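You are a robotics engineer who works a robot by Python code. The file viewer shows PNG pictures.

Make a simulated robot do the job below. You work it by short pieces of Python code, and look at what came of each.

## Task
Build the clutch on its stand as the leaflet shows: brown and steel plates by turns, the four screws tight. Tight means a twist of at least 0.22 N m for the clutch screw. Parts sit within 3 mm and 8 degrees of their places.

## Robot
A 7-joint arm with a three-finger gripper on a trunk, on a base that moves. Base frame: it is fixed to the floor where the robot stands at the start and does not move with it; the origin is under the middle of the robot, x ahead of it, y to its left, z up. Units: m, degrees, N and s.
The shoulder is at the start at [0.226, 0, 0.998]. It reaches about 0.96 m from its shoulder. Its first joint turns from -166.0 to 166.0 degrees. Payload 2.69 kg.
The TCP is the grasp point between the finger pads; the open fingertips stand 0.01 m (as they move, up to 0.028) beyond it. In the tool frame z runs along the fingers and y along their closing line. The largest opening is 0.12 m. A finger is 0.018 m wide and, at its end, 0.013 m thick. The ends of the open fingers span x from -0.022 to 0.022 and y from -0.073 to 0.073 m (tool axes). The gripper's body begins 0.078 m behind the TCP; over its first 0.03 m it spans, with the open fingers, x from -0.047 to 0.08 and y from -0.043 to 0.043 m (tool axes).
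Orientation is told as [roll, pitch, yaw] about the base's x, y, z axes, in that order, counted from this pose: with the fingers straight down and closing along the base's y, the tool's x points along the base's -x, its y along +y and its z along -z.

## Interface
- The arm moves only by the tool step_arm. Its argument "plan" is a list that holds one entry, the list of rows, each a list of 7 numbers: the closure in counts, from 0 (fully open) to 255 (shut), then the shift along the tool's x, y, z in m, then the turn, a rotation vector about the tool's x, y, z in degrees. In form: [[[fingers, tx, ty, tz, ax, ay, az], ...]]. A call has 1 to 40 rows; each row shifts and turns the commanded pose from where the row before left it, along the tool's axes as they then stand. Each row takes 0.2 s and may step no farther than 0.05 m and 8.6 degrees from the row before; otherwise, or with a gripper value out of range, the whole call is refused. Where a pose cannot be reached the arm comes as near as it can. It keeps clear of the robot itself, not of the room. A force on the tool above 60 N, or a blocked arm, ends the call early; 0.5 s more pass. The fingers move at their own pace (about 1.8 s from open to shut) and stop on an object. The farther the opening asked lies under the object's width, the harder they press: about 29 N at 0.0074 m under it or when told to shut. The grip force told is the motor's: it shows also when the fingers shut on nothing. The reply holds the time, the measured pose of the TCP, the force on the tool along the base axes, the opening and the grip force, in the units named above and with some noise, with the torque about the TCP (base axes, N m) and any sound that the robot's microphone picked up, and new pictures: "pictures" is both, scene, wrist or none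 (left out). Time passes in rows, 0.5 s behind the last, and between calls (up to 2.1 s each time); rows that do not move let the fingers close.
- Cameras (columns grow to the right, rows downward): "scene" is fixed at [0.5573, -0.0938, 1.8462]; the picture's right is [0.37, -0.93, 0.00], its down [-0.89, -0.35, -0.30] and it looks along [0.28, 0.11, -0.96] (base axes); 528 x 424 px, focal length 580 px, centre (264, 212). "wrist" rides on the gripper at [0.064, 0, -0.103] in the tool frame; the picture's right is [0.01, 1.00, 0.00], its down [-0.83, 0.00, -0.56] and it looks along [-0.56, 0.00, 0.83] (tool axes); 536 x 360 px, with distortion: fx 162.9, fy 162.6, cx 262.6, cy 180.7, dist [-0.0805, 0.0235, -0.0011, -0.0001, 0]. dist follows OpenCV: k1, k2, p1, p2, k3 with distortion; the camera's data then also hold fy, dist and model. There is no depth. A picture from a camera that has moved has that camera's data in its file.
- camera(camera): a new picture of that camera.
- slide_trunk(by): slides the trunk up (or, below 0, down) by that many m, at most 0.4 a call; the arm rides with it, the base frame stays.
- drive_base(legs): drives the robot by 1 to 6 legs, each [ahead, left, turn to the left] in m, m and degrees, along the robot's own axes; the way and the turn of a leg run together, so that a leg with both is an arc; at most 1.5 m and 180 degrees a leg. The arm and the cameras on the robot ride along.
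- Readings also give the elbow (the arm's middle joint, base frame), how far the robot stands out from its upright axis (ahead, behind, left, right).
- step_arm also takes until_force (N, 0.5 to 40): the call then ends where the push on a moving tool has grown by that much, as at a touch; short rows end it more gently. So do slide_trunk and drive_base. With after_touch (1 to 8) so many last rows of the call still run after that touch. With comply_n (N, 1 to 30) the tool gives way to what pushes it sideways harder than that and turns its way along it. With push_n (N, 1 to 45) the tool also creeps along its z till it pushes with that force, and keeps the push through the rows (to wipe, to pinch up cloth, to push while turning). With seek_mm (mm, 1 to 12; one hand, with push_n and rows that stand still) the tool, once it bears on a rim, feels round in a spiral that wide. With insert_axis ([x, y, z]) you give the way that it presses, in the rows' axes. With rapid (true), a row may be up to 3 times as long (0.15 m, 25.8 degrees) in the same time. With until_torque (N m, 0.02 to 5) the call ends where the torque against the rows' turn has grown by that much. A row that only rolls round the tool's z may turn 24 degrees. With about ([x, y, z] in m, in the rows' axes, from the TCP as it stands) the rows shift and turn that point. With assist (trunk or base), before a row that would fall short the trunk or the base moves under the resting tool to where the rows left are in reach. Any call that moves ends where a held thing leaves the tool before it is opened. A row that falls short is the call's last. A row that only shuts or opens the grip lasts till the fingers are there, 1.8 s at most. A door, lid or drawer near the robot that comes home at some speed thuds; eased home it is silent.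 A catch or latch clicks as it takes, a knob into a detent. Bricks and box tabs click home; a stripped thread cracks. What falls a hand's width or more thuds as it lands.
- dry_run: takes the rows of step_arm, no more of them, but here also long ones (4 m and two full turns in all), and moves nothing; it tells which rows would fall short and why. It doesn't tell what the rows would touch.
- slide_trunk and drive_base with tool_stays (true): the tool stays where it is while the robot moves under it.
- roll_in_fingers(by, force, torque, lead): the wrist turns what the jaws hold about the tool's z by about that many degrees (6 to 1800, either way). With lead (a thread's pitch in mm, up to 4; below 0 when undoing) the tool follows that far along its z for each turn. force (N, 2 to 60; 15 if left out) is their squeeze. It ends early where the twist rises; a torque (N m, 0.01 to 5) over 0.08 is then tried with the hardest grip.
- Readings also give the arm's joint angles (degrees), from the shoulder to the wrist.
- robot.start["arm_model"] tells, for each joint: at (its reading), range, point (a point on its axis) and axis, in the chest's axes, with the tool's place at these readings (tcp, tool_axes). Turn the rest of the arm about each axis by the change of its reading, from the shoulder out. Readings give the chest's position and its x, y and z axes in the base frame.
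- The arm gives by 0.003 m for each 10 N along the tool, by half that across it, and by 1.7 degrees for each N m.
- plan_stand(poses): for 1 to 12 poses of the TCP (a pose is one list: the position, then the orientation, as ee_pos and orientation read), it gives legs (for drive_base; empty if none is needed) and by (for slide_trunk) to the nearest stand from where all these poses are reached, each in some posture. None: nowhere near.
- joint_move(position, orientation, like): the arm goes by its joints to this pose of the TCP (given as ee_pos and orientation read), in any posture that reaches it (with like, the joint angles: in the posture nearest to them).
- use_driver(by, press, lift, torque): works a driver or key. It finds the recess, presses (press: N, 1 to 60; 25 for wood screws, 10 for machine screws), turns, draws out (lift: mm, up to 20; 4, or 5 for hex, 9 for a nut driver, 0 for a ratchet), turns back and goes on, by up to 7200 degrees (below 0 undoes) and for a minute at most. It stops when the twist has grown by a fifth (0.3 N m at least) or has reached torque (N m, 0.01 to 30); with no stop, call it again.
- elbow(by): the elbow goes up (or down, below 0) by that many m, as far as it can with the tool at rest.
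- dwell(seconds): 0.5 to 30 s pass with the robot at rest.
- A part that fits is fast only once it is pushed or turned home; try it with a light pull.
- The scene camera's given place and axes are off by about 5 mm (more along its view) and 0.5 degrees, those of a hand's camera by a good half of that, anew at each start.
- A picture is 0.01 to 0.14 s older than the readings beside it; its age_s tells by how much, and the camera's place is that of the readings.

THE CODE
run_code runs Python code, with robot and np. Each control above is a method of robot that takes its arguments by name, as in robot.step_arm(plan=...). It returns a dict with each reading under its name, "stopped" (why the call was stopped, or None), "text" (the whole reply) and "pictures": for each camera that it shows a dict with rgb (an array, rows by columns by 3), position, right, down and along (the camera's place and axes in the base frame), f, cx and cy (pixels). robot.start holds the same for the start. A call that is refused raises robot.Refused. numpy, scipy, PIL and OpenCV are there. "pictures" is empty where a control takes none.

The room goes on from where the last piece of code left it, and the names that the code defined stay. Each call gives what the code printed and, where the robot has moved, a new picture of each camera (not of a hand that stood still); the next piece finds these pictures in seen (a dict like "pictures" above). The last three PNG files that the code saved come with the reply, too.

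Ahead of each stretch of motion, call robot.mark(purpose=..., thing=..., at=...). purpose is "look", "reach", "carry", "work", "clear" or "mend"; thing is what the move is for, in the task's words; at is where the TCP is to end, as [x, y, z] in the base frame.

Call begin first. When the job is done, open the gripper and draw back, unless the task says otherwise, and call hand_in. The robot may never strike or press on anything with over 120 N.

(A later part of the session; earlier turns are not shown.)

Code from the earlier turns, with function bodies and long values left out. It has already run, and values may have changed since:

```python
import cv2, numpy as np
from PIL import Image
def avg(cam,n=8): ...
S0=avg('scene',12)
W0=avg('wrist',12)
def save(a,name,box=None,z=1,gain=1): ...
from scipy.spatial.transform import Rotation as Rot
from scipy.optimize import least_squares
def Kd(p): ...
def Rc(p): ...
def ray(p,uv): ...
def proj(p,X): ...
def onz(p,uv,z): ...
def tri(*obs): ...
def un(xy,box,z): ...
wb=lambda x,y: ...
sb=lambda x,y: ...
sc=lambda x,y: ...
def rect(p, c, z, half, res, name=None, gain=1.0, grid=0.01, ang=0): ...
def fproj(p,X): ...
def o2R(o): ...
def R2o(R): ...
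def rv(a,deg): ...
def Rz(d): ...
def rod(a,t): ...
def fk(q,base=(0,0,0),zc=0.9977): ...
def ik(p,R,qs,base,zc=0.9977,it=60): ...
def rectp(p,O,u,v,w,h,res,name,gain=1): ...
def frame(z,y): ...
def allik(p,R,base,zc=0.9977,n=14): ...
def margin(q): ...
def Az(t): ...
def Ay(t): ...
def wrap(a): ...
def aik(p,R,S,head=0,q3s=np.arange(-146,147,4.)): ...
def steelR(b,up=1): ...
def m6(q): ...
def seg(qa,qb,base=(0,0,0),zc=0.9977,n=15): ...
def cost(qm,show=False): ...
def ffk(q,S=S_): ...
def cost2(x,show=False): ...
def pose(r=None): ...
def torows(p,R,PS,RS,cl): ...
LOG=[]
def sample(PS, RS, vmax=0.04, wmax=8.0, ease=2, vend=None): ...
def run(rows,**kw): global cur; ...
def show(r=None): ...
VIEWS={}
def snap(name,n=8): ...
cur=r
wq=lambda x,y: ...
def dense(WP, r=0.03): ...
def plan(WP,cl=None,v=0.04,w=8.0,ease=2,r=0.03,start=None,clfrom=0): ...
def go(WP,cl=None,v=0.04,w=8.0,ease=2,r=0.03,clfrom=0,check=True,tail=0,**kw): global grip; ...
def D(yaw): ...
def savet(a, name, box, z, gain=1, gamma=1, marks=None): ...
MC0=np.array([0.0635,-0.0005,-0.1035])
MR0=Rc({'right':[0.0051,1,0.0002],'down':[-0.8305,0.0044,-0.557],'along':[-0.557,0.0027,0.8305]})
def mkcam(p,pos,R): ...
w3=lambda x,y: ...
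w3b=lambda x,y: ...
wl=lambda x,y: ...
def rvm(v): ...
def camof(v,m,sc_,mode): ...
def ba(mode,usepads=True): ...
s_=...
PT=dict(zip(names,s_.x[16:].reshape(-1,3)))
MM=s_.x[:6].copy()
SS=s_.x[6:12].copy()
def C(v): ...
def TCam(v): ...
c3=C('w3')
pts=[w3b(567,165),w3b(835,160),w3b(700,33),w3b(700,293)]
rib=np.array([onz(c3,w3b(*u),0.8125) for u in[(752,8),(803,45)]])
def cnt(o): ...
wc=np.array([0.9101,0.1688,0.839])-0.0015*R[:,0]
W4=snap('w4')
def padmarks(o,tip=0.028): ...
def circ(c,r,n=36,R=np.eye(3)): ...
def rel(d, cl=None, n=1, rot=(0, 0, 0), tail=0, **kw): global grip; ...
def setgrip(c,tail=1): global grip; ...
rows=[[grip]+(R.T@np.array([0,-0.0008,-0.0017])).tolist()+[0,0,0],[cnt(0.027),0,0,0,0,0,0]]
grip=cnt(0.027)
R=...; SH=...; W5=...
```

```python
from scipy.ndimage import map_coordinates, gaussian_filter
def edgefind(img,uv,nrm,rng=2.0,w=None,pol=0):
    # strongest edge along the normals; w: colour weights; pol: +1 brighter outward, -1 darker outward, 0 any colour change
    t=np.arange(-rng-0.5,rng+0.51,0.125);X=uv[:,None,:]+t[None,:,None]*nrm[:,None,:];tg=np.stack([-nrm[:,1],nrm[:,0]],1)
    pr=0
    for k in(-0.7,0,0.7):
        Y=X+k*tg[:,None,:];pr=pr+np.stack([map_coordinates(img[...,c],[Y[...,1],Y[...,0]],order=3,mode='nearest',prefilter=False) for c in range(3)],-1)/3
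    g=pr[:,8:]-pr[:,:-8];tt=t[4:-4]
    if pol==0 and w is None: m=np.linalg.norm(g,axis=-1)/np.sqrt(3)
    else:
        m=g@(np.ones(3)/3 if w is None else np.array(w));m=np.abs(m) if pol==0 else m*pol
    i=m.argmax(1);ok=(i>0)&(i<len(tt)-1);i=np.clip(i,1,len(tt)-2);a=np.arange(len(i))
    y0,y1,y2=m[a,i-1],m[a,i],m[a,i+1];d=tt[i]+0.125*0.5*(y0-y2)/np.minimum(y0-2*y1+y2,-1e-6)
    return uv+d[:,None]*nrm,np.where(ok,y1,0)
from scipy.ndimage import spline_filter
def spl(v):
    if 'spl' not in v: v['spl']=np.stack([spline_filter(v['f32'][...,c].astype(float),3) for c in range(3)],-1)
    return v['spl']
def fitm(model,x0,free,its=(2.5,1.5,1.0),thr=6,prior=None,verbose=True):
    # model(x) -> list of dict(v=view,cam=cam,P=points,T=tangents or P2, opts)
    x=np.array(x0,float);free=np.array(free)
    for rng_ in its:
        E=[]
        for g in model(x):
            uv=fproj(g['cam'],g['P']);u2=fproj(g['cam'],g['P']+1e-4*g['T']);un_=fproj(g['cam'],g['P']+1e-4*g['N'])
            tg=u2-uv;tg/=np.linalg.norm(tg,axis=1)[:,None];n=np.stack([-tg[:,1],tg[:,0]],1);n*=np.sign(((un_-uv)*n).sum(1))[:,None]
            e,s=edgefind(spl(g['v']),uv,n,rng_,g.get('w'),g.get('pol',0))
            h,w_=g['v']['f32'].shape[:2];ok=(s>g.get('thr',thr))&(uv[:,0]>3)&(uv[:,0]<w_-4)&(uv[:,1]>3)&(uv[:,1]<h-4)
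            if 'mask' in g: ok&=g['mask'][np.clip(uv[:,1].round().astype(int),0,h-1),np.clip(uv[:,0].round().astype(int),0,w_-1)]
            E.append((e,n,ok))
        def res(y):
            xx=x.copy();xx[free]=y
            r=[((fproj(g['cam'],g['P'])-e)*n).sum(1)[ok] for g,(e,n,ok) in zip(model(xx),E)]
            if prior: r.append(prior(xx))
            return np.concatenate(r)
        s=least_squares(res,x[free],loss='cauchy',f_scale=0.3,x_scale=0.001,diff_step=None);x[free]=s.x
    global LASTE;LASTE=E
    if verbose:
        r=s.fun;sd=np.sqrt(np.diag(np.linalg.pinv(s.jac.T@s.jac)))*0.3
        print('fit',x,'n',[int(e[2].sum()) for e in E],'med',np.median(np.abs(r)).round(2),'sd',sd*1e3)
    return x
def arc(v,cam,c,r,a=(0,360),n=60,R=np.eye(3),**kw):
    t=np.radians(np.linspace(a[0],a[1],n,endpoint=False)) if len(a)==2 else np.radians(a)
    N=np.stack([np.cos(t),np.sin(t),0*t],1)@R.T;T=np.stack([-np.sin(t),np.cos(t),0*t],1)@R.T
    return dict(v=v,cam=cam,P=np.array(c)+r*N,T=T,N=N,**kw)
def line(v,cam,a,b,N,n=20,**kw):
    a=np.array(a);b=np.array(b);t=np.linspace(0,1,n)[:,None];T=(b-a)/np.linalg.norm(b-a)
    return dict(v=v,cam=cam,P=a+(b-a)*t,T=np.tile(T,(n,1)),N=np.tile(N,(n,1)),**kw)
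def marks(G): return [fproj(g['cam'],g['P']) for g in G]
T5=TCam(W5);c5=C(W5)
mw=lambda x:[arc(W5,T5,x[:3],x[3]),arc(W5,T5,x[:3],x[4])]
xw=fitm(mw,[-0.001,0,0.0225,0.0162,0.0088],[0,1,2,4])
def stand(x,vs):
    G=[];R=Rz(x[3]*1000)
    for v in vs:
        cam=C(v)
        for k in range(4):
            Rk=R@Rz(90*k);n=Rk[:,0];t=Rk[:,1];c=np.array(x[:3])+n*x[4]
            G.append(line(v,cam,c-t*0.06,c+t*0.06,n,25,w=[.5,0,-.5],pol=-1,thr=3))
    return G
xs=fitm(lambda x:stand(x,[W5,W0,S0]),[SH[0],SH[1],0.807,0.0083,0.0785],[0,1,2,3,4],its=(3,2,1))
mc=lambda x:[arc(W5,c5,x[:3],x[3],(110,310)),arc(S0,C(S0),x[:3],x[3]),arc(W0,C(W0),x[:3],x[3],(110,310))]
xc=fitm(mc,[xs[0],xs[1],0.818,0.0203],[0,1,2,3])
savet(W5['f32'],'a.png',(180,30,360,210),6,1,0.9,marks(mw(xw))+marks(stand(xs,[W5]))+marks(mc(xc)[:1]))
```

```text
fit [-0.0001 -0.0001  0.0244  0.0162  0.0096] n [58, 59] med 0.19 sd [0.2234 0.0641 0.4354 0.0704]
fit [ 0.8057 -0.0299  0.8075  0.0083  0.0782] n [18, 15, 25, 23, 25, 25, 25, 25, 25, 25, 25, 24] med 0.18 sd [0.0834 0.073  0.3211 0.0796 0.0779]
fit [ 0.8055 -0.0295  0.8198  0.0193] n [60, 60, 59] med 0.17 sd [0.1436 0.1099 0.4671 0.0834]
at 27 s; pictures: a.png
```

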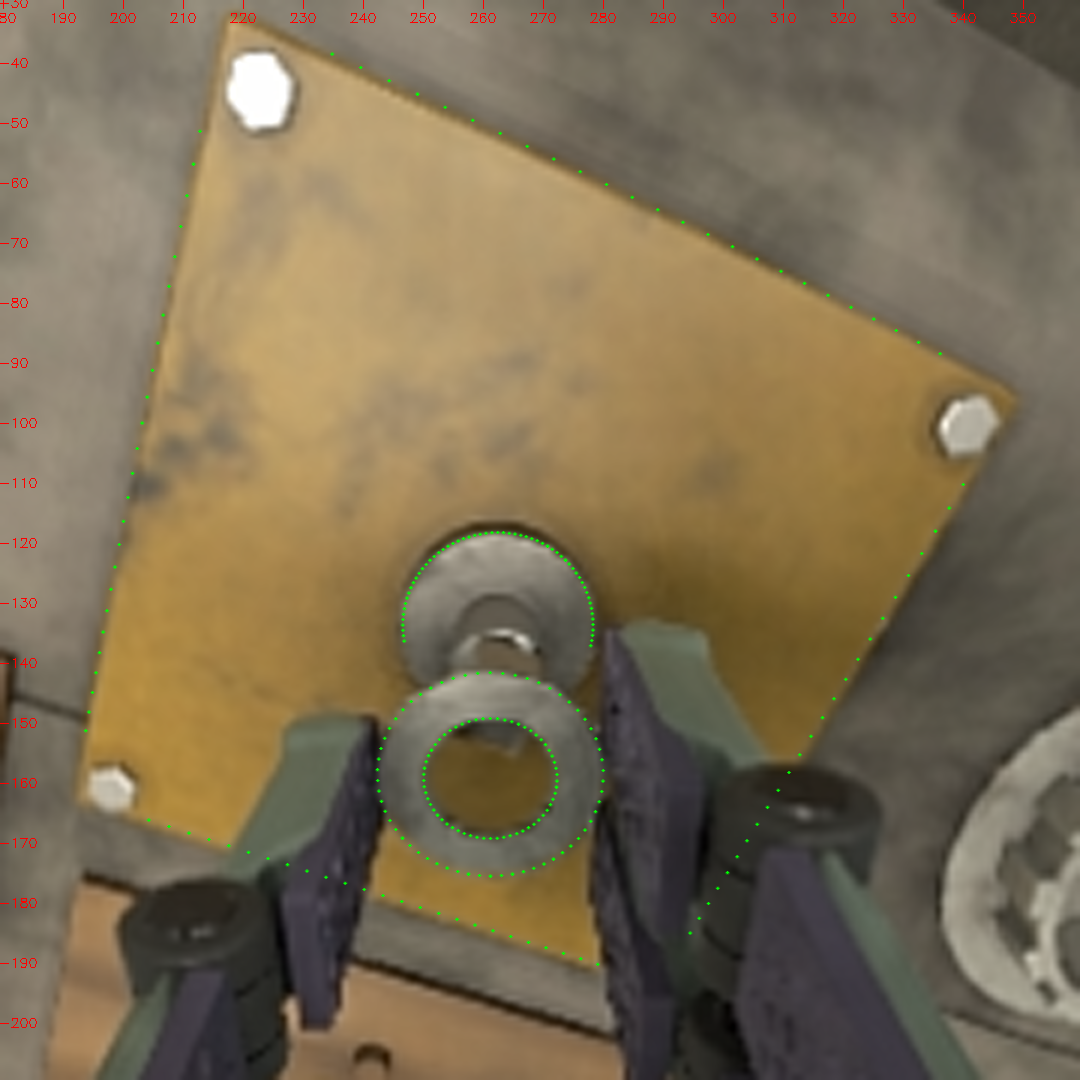

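```python
AX=np.array([0.8056,-0.0298]);SY=8.3
def at(z,dx=(0,0)): return np.array([AX[0]+dx[0],AX[1]+dx[1],z])
go([(at(0.905),D(30)),(at(0.845),D(30))],v=0.005,r=0.003,ease=0,until_force=3)
W6=snap('w6');savet(W6['f32'],'a.png',(190,110,340,220),9,1,0.8)
```

```text
STOPPED stopped in row 12: the force on the tool changed by as much as was asked; the commanded pose now lies on the row's line, as far along as the tool got
t 30.4 p [0.8059, -0.0299, 0.8624] o [0.1, 0.0, 30.2] F [0.6, 0.0, 0.6] T [-0.07, 0.03, 0.01] open 0.0318 gf 13.9 
  q [-89.8, 100.2, 77.5, 130.1, 74.1, 92.8, 108.0] elbow [0.5157, 0.1841, 1.0705] trunk [-0.576, 0.037] {"joints allow a turn about the tool's z of": [60.0, -90.0], 'stopped in row 12': "the force on the tool changed by as much as was asked; the commanded pose now lies on the row's line, as far along as the tool got"}
at 30 s; pictures: scene, wrist, a.png
```

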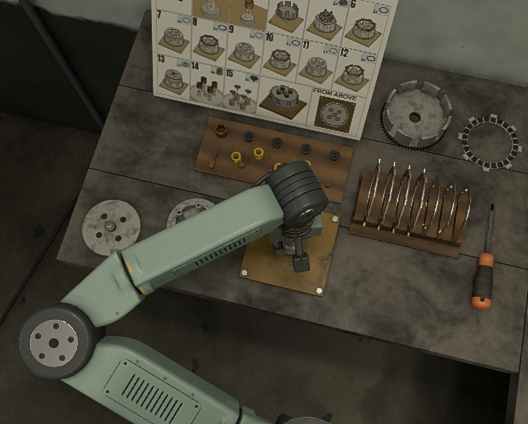

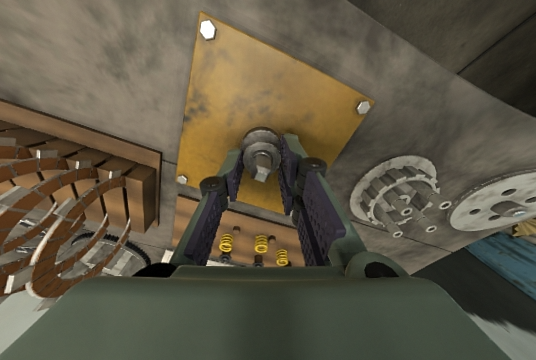

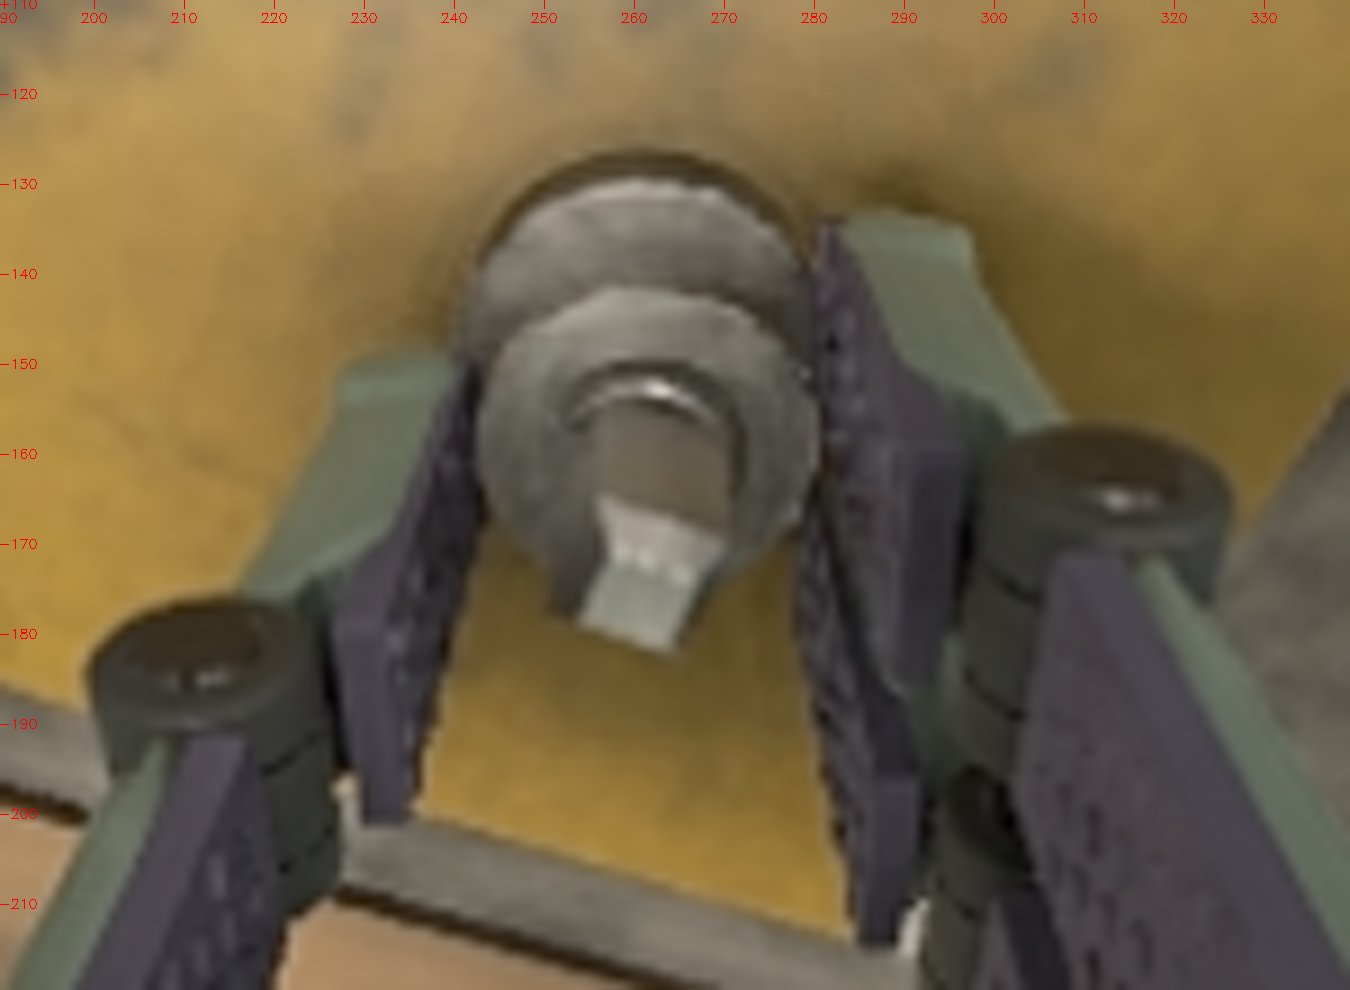

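```python
T6=TCam(W6);c6=C(W6)
xs6=fitm(lambda x:stand(x,[W6]),xs,[0,1,2,3],its=(2,1))
mc6=lambda x:[arc(W6,c6,x[:3],x[3],(140,280))]
xc6=fitm(mc6,xc,[0,1],its=(2,1))
mw6=lambda x:[arc(W6,T6,x[:3],x[3],(-70,70),R=rvm([0,x[5],0])),arc(W6,T6,x[:3],x[4],(-100,100),R=rvm([0,x[5],0]))]
xw6=fitm(mw6,np.r_[xw,0],[0,1,2])
a=savet(W6['f32'],None,(232,120,292,190),12,1.2,1);b=savet(W6['f32'],None,(232,120,292,190),12,1.2,1,marks(mw(xw))+[fproj(c6,circ(at(0.838),0.0085))]+marks(mc6(xc6)))
Image.fromarray(np.hstack([a,b])).save('a.png')
```

```text
fit [ 0.8048 -0.0306  0.8094  0.0084  0.0782] n [17, 12, 25, 24] med 0.06 sd [0.0411 0.0599 0.1007 0.0539]
fit [ 0.8048 -0.0307  0.8198  0.0193] n [58] med 0.11 sd [0.0687 0.0824]
fit [0.0009 0.     0.0222 0.0162 0.0096 0.    ] n [59, 56] med 0.23 sd [0.3614 0.0611 0.9584]
at 30 s; pictures: a.png
```

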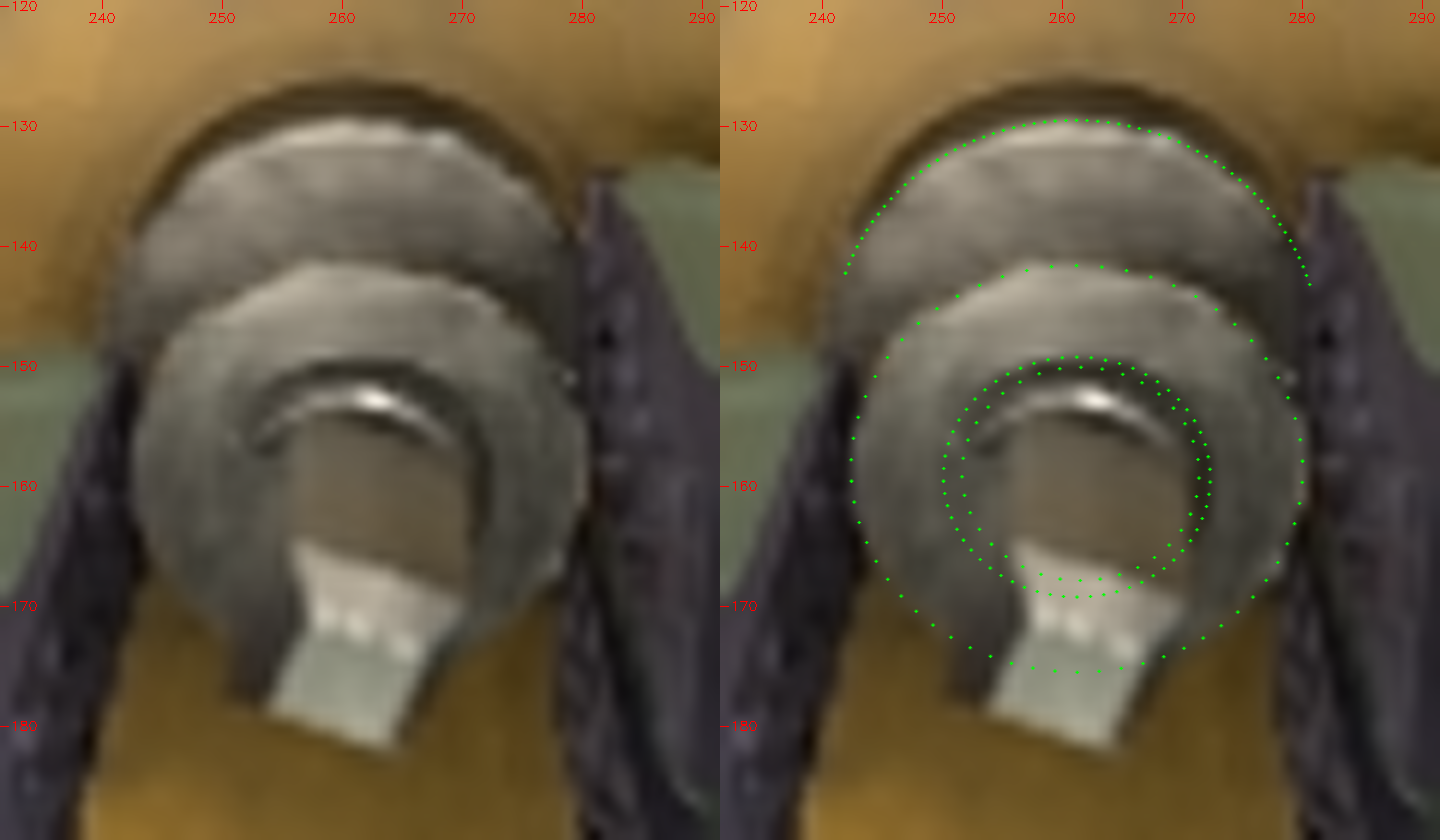

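```python
AX=np.array([0.8049,-0.0305])
go([(at(0.859),D(30)),(at(0.845),D(30))],v=0.004,r=0.001,ease=0,until_force=4)
W7=snap('w7');savet(W7['f32'],'a.png',(190,110,340,220),9,1,0.8)
```

```text
STOPPED stopped in row 3: the force on the tool changed by as much as was asked; the commanded pose now lies on the row's line, as far along as the tool got
t 31.6 p [0.8053, -0.0295, 0.8576] o [0.1, 0.0, 30.2] F [0.6, -1.2, -0.6] T [-0.01, -0.02, 0.01] open 0.0318 gf 13.8 
  q [-89.8, 99.9, 78.1, 130.4, 74.8, 92.5, 107.9] elbow [0.5157, 0.1854, 1.0629] trunk [-0.576, 0.037] {"joints allow a turn about the tool's z of": [60.0, -100.0], 'stopped in row 3': "the force on the tool changed by as much as was asked; the commanded pose now lies on the row's line, as far along as the tool got"}
at 32 s; pictures: scene, wrist, a.png
```

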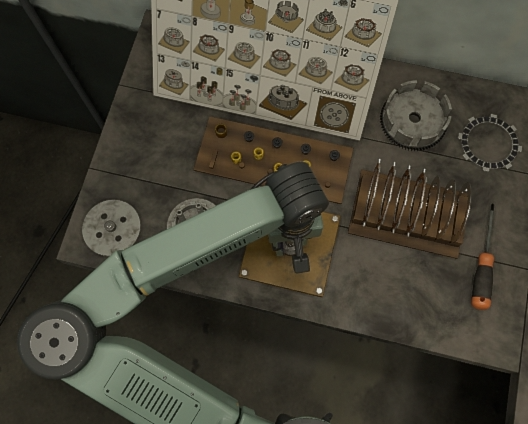

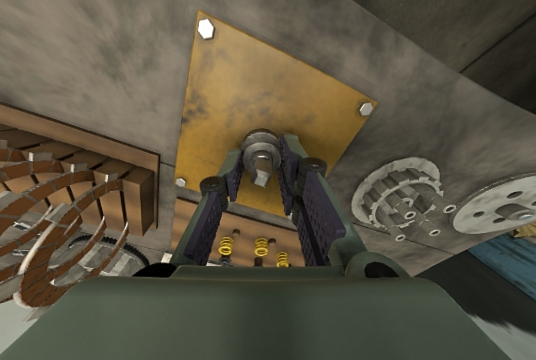

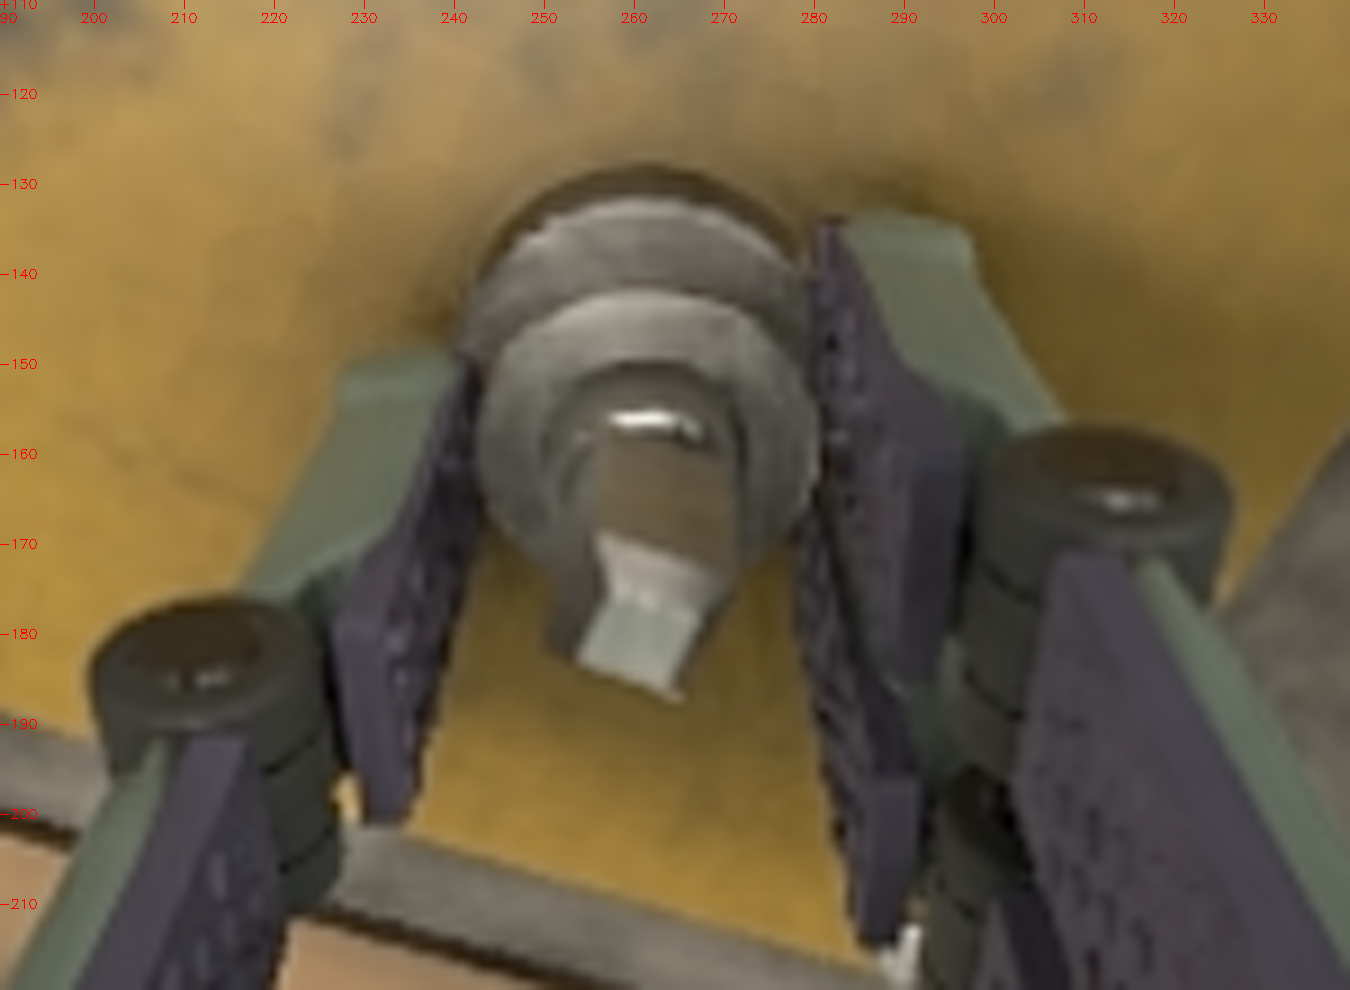

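```python
rel([0,-0.0006,-0.0083],n=3)
if np.linalg.norm(cur['wrist_force'])<8:
    robot.mark(purpose='clear',thing='washer',at=at(0.9).tolist())
    setgrip(cnt(0.04))
    W8=snap('w8');savet(W8['f32'],'a.png',(190,110,340,220),9,1,0.8)
    bu=np.array([0.9665,0.1767,0.8252])
    robot.mark(purpose='reach',thing='bush',at=[bu[0],bu[1],0.843])
    p,R=pose()
    go([(p+[0,0,0.075],R),(np.array([bu[0],bu[1],0.905]),D(20)),(np.array([bu[0],bu[1],0.872]),D(20))],cl=cnt(0.036),r=[0.025,0.03],clfrom=0.4)
    W9=snap('w9');savet(W9['f32'],'b.png',(190,110,340,220),9,1,0.8,[fproj(C(W9),circ(bu,0.0108))])
```

```text
t 32.4 p [0.8048, -0.0305, 0.8508] o [-0.3, -0.1, 29.8] F [3.5, 0.7, 4.9] T [0.1, -0.02, -0.02] open 0.0316 gf 13.5 
  q [-90.2, 99.1, 78.9, 131.0, 75.9, 91.8, 108.4] elbow [0.5143, 0.1864, 1.0634] trunk [-0.576, 0.037] {"joints allow a turn about the tool's z of": [60.0, -110.0]}
t 33.4 p [0.8048, -0.0305, 0.8508] o [-0.3, 0.0, 29.8] F [0.5, 0.0, -0.6] T [0.0, 0.01, 0.0] open 0.0392 gf 0.1 
  q [-90.1, 99.1, 78.9, 130.9, 75.7, 91.9, 108.4] elbow [0.5143, 0.1864, 1.0634] trunk [-0.576, 0.037] {'mean force': [0.43, -0.07, 0.13], "joints allow a turn about the tool's z of": [60.0, -110.0]}
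t 36.0 p [0.9657, 0.1767, 0.8687] o [0.0, 0.1, 20.0] F [0.1, -0.5, -0.3] T [-0.02, -0.03, 0.01] open 0.0355 gf 0.1 
  q [-74.5, 97.5, 83.3, 77.4, 83.9, 98.3, 156.3] elbow [0.6062, 0.1663, 1.049] trunk [-0.576, 0.037] {"joints allow a turn about the tool's z of": [10.0, -330.0]}
at 36 s; pictures: scene, wrist, a.png, b.png
```

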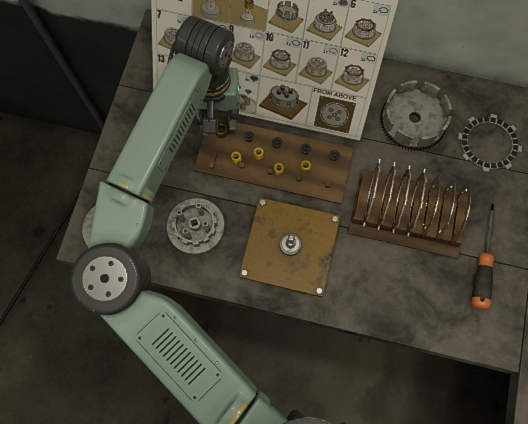

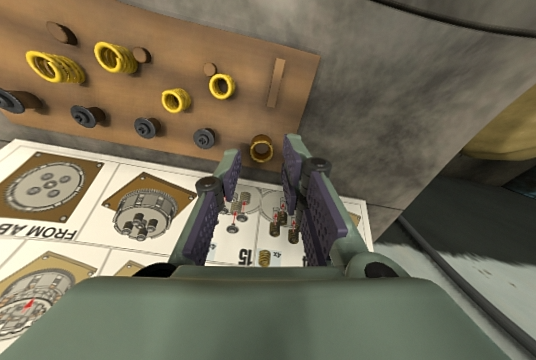

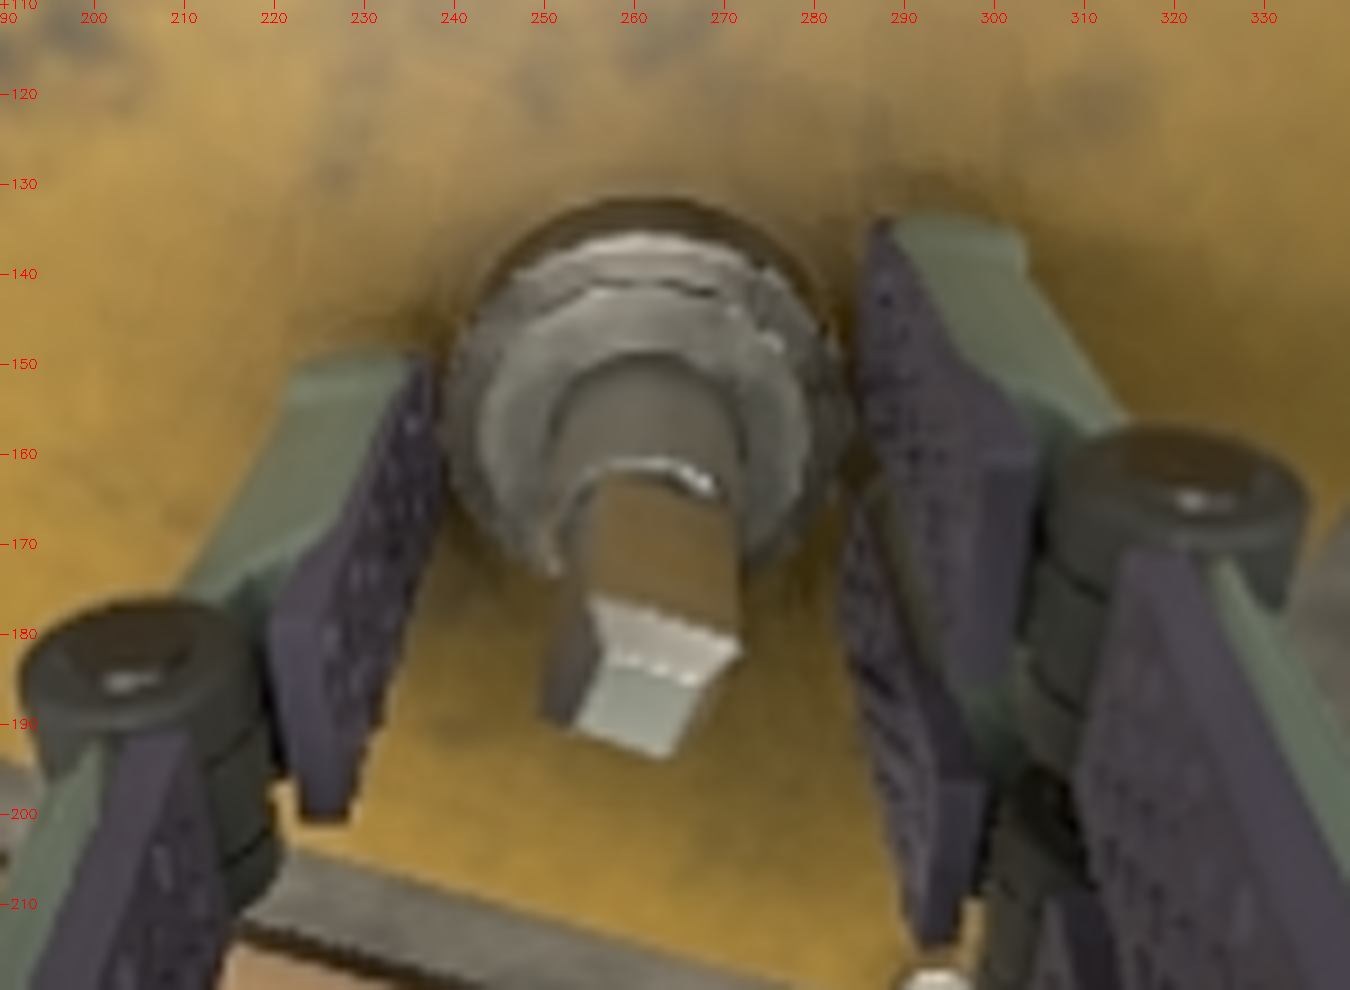

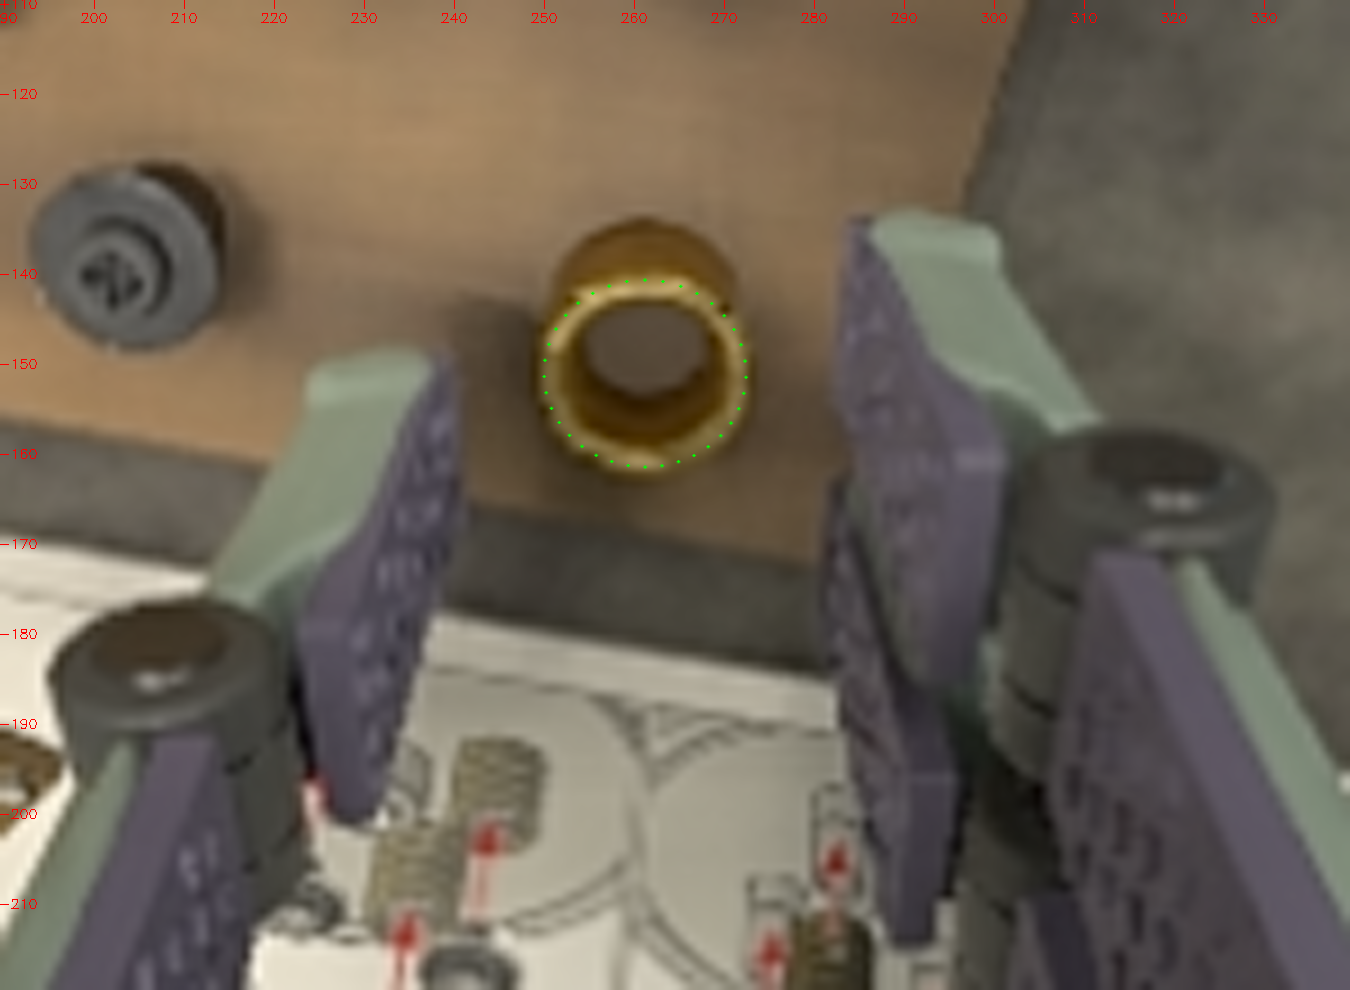

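```python
cmd=[np.array([0.9660,0.1767,0.8695]),D(20)]
def run(rows,**kw):
    global cur
    for i in range(0,len(rows),40):
        r=robot.step_arm(plan=[rows[i:i+40]],**kw);cur=r;LOG.append(r)
        for w in rows[i:i+40]:
            cmd[0]=cmd[0]+cmd[1]@np.array(w[1:4]);cmd[1]=cmd[1]@rvm(np.radians(w[4:7]))
        p,R=pose()
        if r['stopped'] or any(k in kw for k in('comply_n','push_n','seek_mm')): cmd[0],cmd[1]=p,R
        elif np.abs(np.array(rows[i:i+40])[:,1:4]).sum()>0.05 and i+40>=len(rows):
            cmd[0]=cmd[0]+0.3*(p-cmd[0]);cmd[1]=cmd[1]@rvm(0.3*Rot.from_matrix(cmd[1].T@R).as_rotvec())
        if r['stopped']: print('STOPPED',r['stopped']);break
    return cur
def go(WP,cl=None,v=0.04,w=8.0,ease=2,r=0.03,clfrom=0,check=True,tail=0,meas=False,**kw):
    global grip
    st=pose() if meas else (cmd[0].copy(),cmd[1].copy())
    rows=plan(WP,cl,v,w,ease,r,start=st,clfrom=clfrom)
    if check:
        d=robot.dry_run(plan=[rows[:40]])['text']
        if not d.startswith('every'): raise RuntimeError(d)
    if cl is not None: grip=cl
    rows+=[[float(grip),0,0,0,0,0,0]]*tail
    run(rows,**kw);show();print('  err mm',((pose()[0]-WP[-1][0])*1e3).round(1),'cmd-meas',((cmd[0]-pose()[0])*1e3).round(1));return cur
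def show(r=None):
    r=r or cur
    print('t',r['clock'],'p',r['ee_pos'],'o',r['orientation'],'F',r['wrist_force'],'T',r['wrist_torque'],'open',r['opening'],'gf',r['gripper_force'],'\n  q',r['joint angles'],'elbow',r['elbow'],{k:v for k,v in r.items() if k not in robot.start and not k.startswith('stopped') and not k.startswith('joints allow')})
robot.mark(purpose='reach',thing='bush',at=[bu[0],bu[1],0.840])
go([(np.array([bu[0],bu[1],0.840]),D(20))],v=0.012,ease=1)
setgrip(cnt(0.017))
if cur['gripper_force']>3:
    AX=np.array([0.8054,-0.0301])
    robot.mark(purpose='carry',thing='bush',at=at(0.856).tolist())
    p,R=pose()
    go([(p+[0,0,0.085],R),(at(0.93),D(30)),(at(0.909),D(30))],r=[0.04,0.012])
    W10=snap('w10');savet(W10['f32'],'a.png',(190,100,340,210),9,1,0.8)
```

```text
t 37.1 p [0.9682, 0.1761, 0.8403] o [0.0, 0.0, 20.0] F [0.2, 0.3, 0.6] T [0.01, -0.02, 0.02] open 0.0355 gf 0.1 
  q [-74.7, 95.4, 85.1, 78.5, 85.6, 96.0, 155.8] elbow [0.6073, 0.1685, 1.0339] {}
  err mm [ 1.7 -0.6  0.3] cmd-meas [-1.7  0.6 -0.3]
t 38.2 p [0.9682, 0.1761, 0.8403] o [0.0, 0.0, 20.0] F [0.6, -1.3, 0.4] T [-0.01, -0.01, -0.01] open 0.0227 gf 16.6 
  q [-74.7, 95.4, 85.1, 78.5, 85.6, 96.0, 155.8] elbow [0.6073, 0.1685, 1.0339] {'mean force': [-0.21, -0.1, -0.02]}
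t 40.8 p [0.8083, -0.0285, 0.9084] o [0.2, 0.4, 30.1] F [0.0, -0.3, 0.5] T [-0.01, 0.02, 0.02] open 0.0227 gf 16.1 
  q [-89.2, 103.2, 71.7, 126.6, 68.1, 96.6, 109.2] elbow [0.519, 0.1803, 1.0934] {}
  err mm [ 2.9  1.6 -0.6] cmd-meas [-2.  -1.1  0.4]
at 41 s; pictures: scene, wrist, a.png
```

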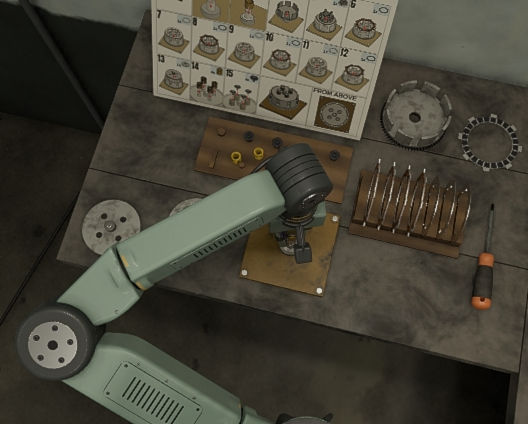

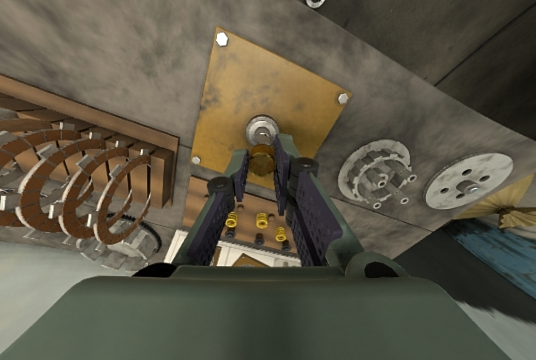

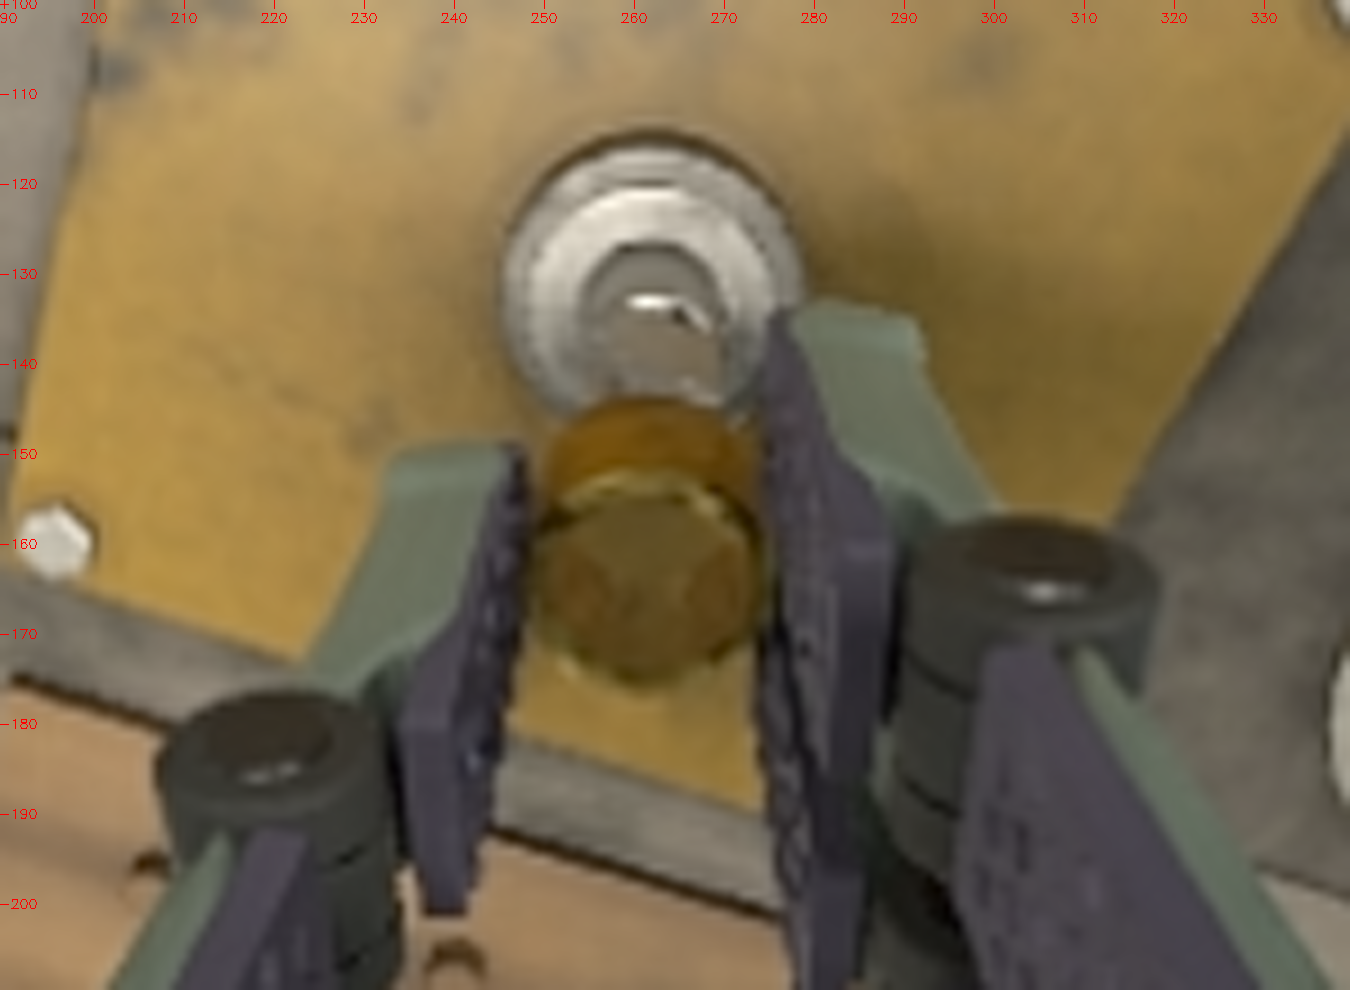

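```python
def gmask(o):
    # True where the wrist picture is free of the gripper
    m=np.ones((360,536),np.uint8);m[262:]=0;T=TCam(W0);tip=np.interp(o,[0,0.045,0.08,0.1,0.12],[0.027,0.028,0.0235,0.018,0.0095])
    for sg,hx in((-1,0.0095),(1,0.0225)):
        y=o/2
        A=[[x,sg*yy,z] for x in(-hx,hx) for yy,z in((y,tip+0.001),(y+0.015,tip+0.001),(y,tip-0.05),(y+0.022,tip-0.05))]
        B=[[x,sg*yy,z] for x in(-hx-0.003,hx+0.003) for yy,z in((y,tip-0.047),(y+0.023,tip-0.047),(0.015,-0.078),(0.046,-0.078))]
        for Pp in(A,B): cv2.fillConvexPoly(m,cv2.convexHull(fproj(T,np.array(Pp)).round().astype(np.int32)),0)
    return cv2.erode(m,np.ones((5,5),np.uint8))>0
def vmask(v):
    if v['ee'] is None: return np.ones(v['f32'].shape[:2],bool)
    if 'mask' not in v: v['mask']=gmask(v['read']['opening'] if 'read' in v else 0.12)
    return v['mask']
def stand(x,vs,cams=None):
    G=[];R=Rz(x[3]*1000)
    for i,v in enumerate(vs):
        cam=C(v) if cams is None else cams[i]
        for k in range(4):
            Rk=R@Rz(90*k);n=Rk[:,0];t=Rk[:,1];c=np.array(x[:3])+n*x[4]
            G.append(line(v,cam,c-t*0.062,c+t*0.062,n,40,w=[.5,0,-.5],pol=-1,thr=3,mask=vmask(v)))
    return G
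for k in('w5','w6','w7','w8','w10'):
    v=VIEWS[k];p,R=v['ee'];print(k,'cam in tool',(R.T@(v['position']-p))*1e3)
    for mode in('ee','cam'):
        x=fitm(lambda x:stand(x,[v],[camof(v,MM,SS,mode)]),xs,[0,1,2,3],its=(2.5,1),verbose=False);print('   ',mode,x*1e3)
T=TCam(W10)
mb=lambda x:[arc(W10,T,x[:3],x[3],(90,270)),arc(W10,T,x[:3]+[0,0,x[4]],x[3],(-70,70))]
xb=fitm(mb,[0,0,0.0151,0.0115,0.0175],[0,1,4])
savet(W10['f32']*(0.6+0.4*vmask(W10)[...,None]),'a.png',(120,20,400,280),4,1,0.9,marks(mb(xb)))
```

```text
w5 cam in tool [  64.6023   -0.1676 -103.6134]
    ee [805.8377 -29.3278 809.0019   8.3925  78.201 ]
    cam [804.1781 -29.9414 808.8848   8.3754  78.201 ]
w6 cam in tool [  63.2435    0.6608 -104.999 ]
    ee [804.7859 -30.6298 809.3586   8.4113  78.201 ]
    cam [804.467  -29.5794 810.8479   8.4192  78.201 ]
w7 cam in tool [  63.5362   -1.8314 -104.2034]
    ee [804.5285 -29.9478 809.2188   8.4148  78.201 ]
    cam [805.1502 -31.5504 809.7844   8.4095  78.201 ]
w8 cam in tool [  63.3676    1.2948 -103.1082]
    ee [804.7592 -30.2891 809.9217   8.55    78.201 ]
    cam [803.7481 -29.3534 809.2425   8.3969  78.201 ]
w10 cam in tool [  62.9303   -1.2606 -104.0682]
    ee [804.6662 -29.8231 809.3625   8.4226  78.201 ]
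    cam [804.9725 -30.1666 809.7899   8.3833  78.201 ]
fit [0.0007 0.0006 0.0151 0.0115 0.0161] n [49, 53] med 0.24 sd [0.1104 0.0701 0.3786]
at 41 s; pictures: a.png
```

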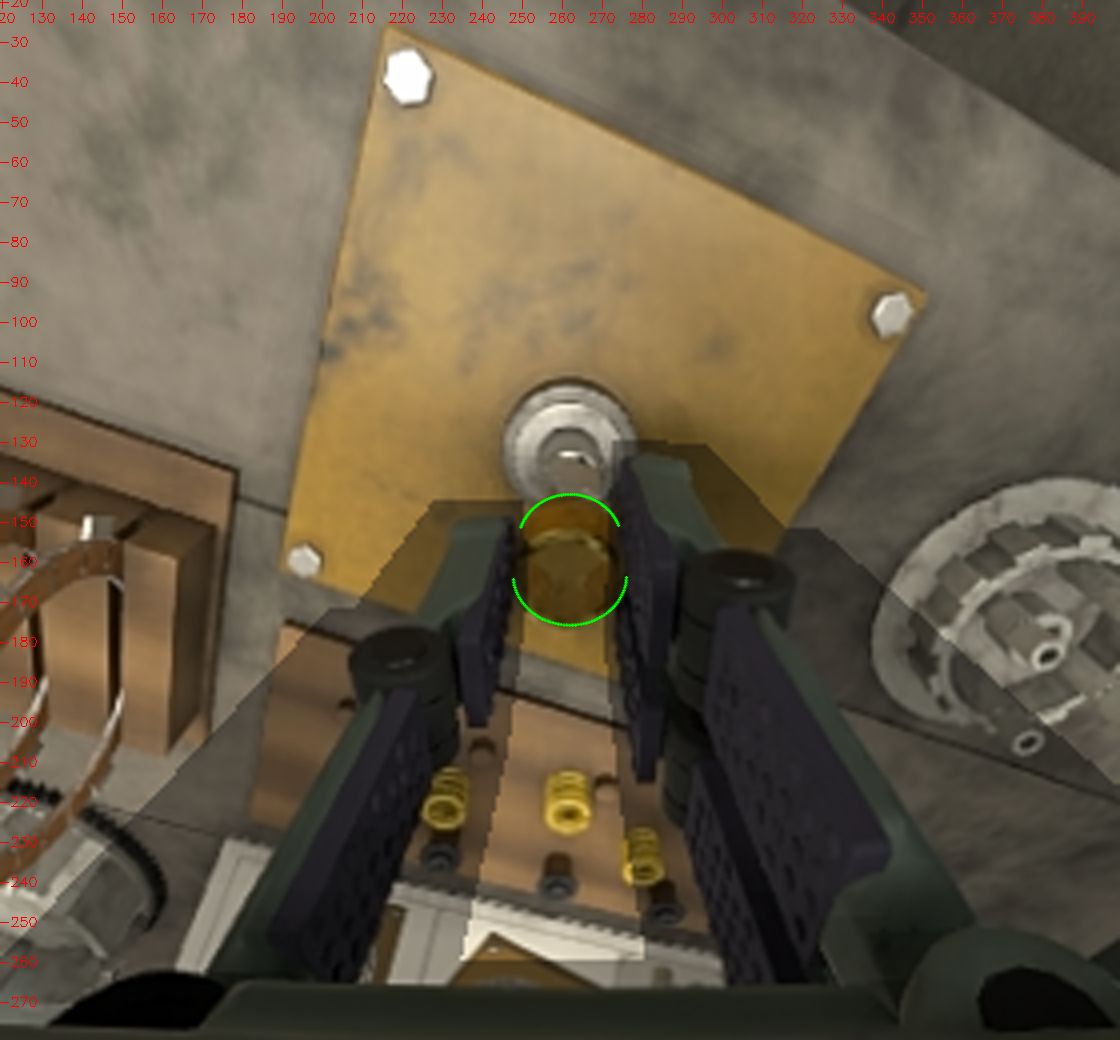

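```python
XS=np.array([0.8050,-0.0300,0.8094,0.00841,0.0782]);AX=XS[:2].copy()
def loc(v,verbose=True):
    # correct the view's pose by the bolted stand's edges
    v.setdefault('ee0',v['ee']);v['ee']=v['ee0']
    x=fitm(lambda x:stand(x,[v]),XS,[0,1,2,3],its=(3,1.5,1),verbose=False)
    p,R=v['ee0'];Q=Rz((XS[3]-x[3])*1000);v['ee']=(XS[:3]+Q@(p-x[:3]),Q@R)
    if verbose: print('loc d mm',((v['ee'][0]-p)*1e3).round(2),'dyaw',round((XS[3]-x[3])*1000,2),'n',[int(e[2].sum()) for e in LASTE])
    return v['ee']
def gov(v,WP,**kw):
    # waypoints in stand-true coordinates, starting from the pose of view v
    global grip
    cl=kw.pop('cl',None);rows=plan(WP,cl,kw.pop('vel',0.005),kw.pop('w',4),kw.pop('ease',0),kw.pop('r',0.002),start=v['ee'])
    if cl is not None: grip=cl
    rows+=[[float(grip),0,0,0,0,0,0]]*kw.pop('tail',0)
    run(rows,**kw);show();return cur
for k in('w5','w6','w7','w8','w10'): loc(VIEWS[k])
R=D(30);off=R@np.array([0.0003,0.0005,0])
gov(W10,[(at(0.903)-off,R),(at(0.858)-off,R)],comply_n=2)
W11=snap('w11');print(loc(W11)[0]);savet(W11['f32'],'a.png',(190,100,340,210),9,1,0.8)
```

```text
loc d mm [-0.84 -0.67  0.4 ] dyaw 0.02 n [18, 17, 40, 39]
loc d mm [0.21 0.63 0.04] dyaw -0.0 n [17, 14, 40, 39]
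loc d mm [ 0.47 -0.05  0.18] dyaw -0.0 n [17, 14, 40, 39]
loc d mm [ 0.24  0.29 -0.52] dyaw -0.14 n [21, 12, 40, 39]
loc d mm [ 0.33 -0.18  0.04] dyaw -0.01 n [16, 20, 40, 39]
t 43.4 p [0.8057, -0.0301, 0.8585] o [0.3, -0.1, 30.0] F [-0.7, 0.1, -0.6] T [0.01, -0.01, 0.03] open 0.0227 gf 16.5 
  q [-89.8, 99.9, 77.7, 130.6, 74.7, 92.8, 107.8] elbow [0.5141, 0.1851, 1.0649] {}
loc d mm [-0.25 -0.44 -0.1 ] dyaw 0.03 n [12, 15, 40, 39]
[ 0.8054 -0.0305  0.8584]
at 43 s; pictures: scene, wrist, a.png
```

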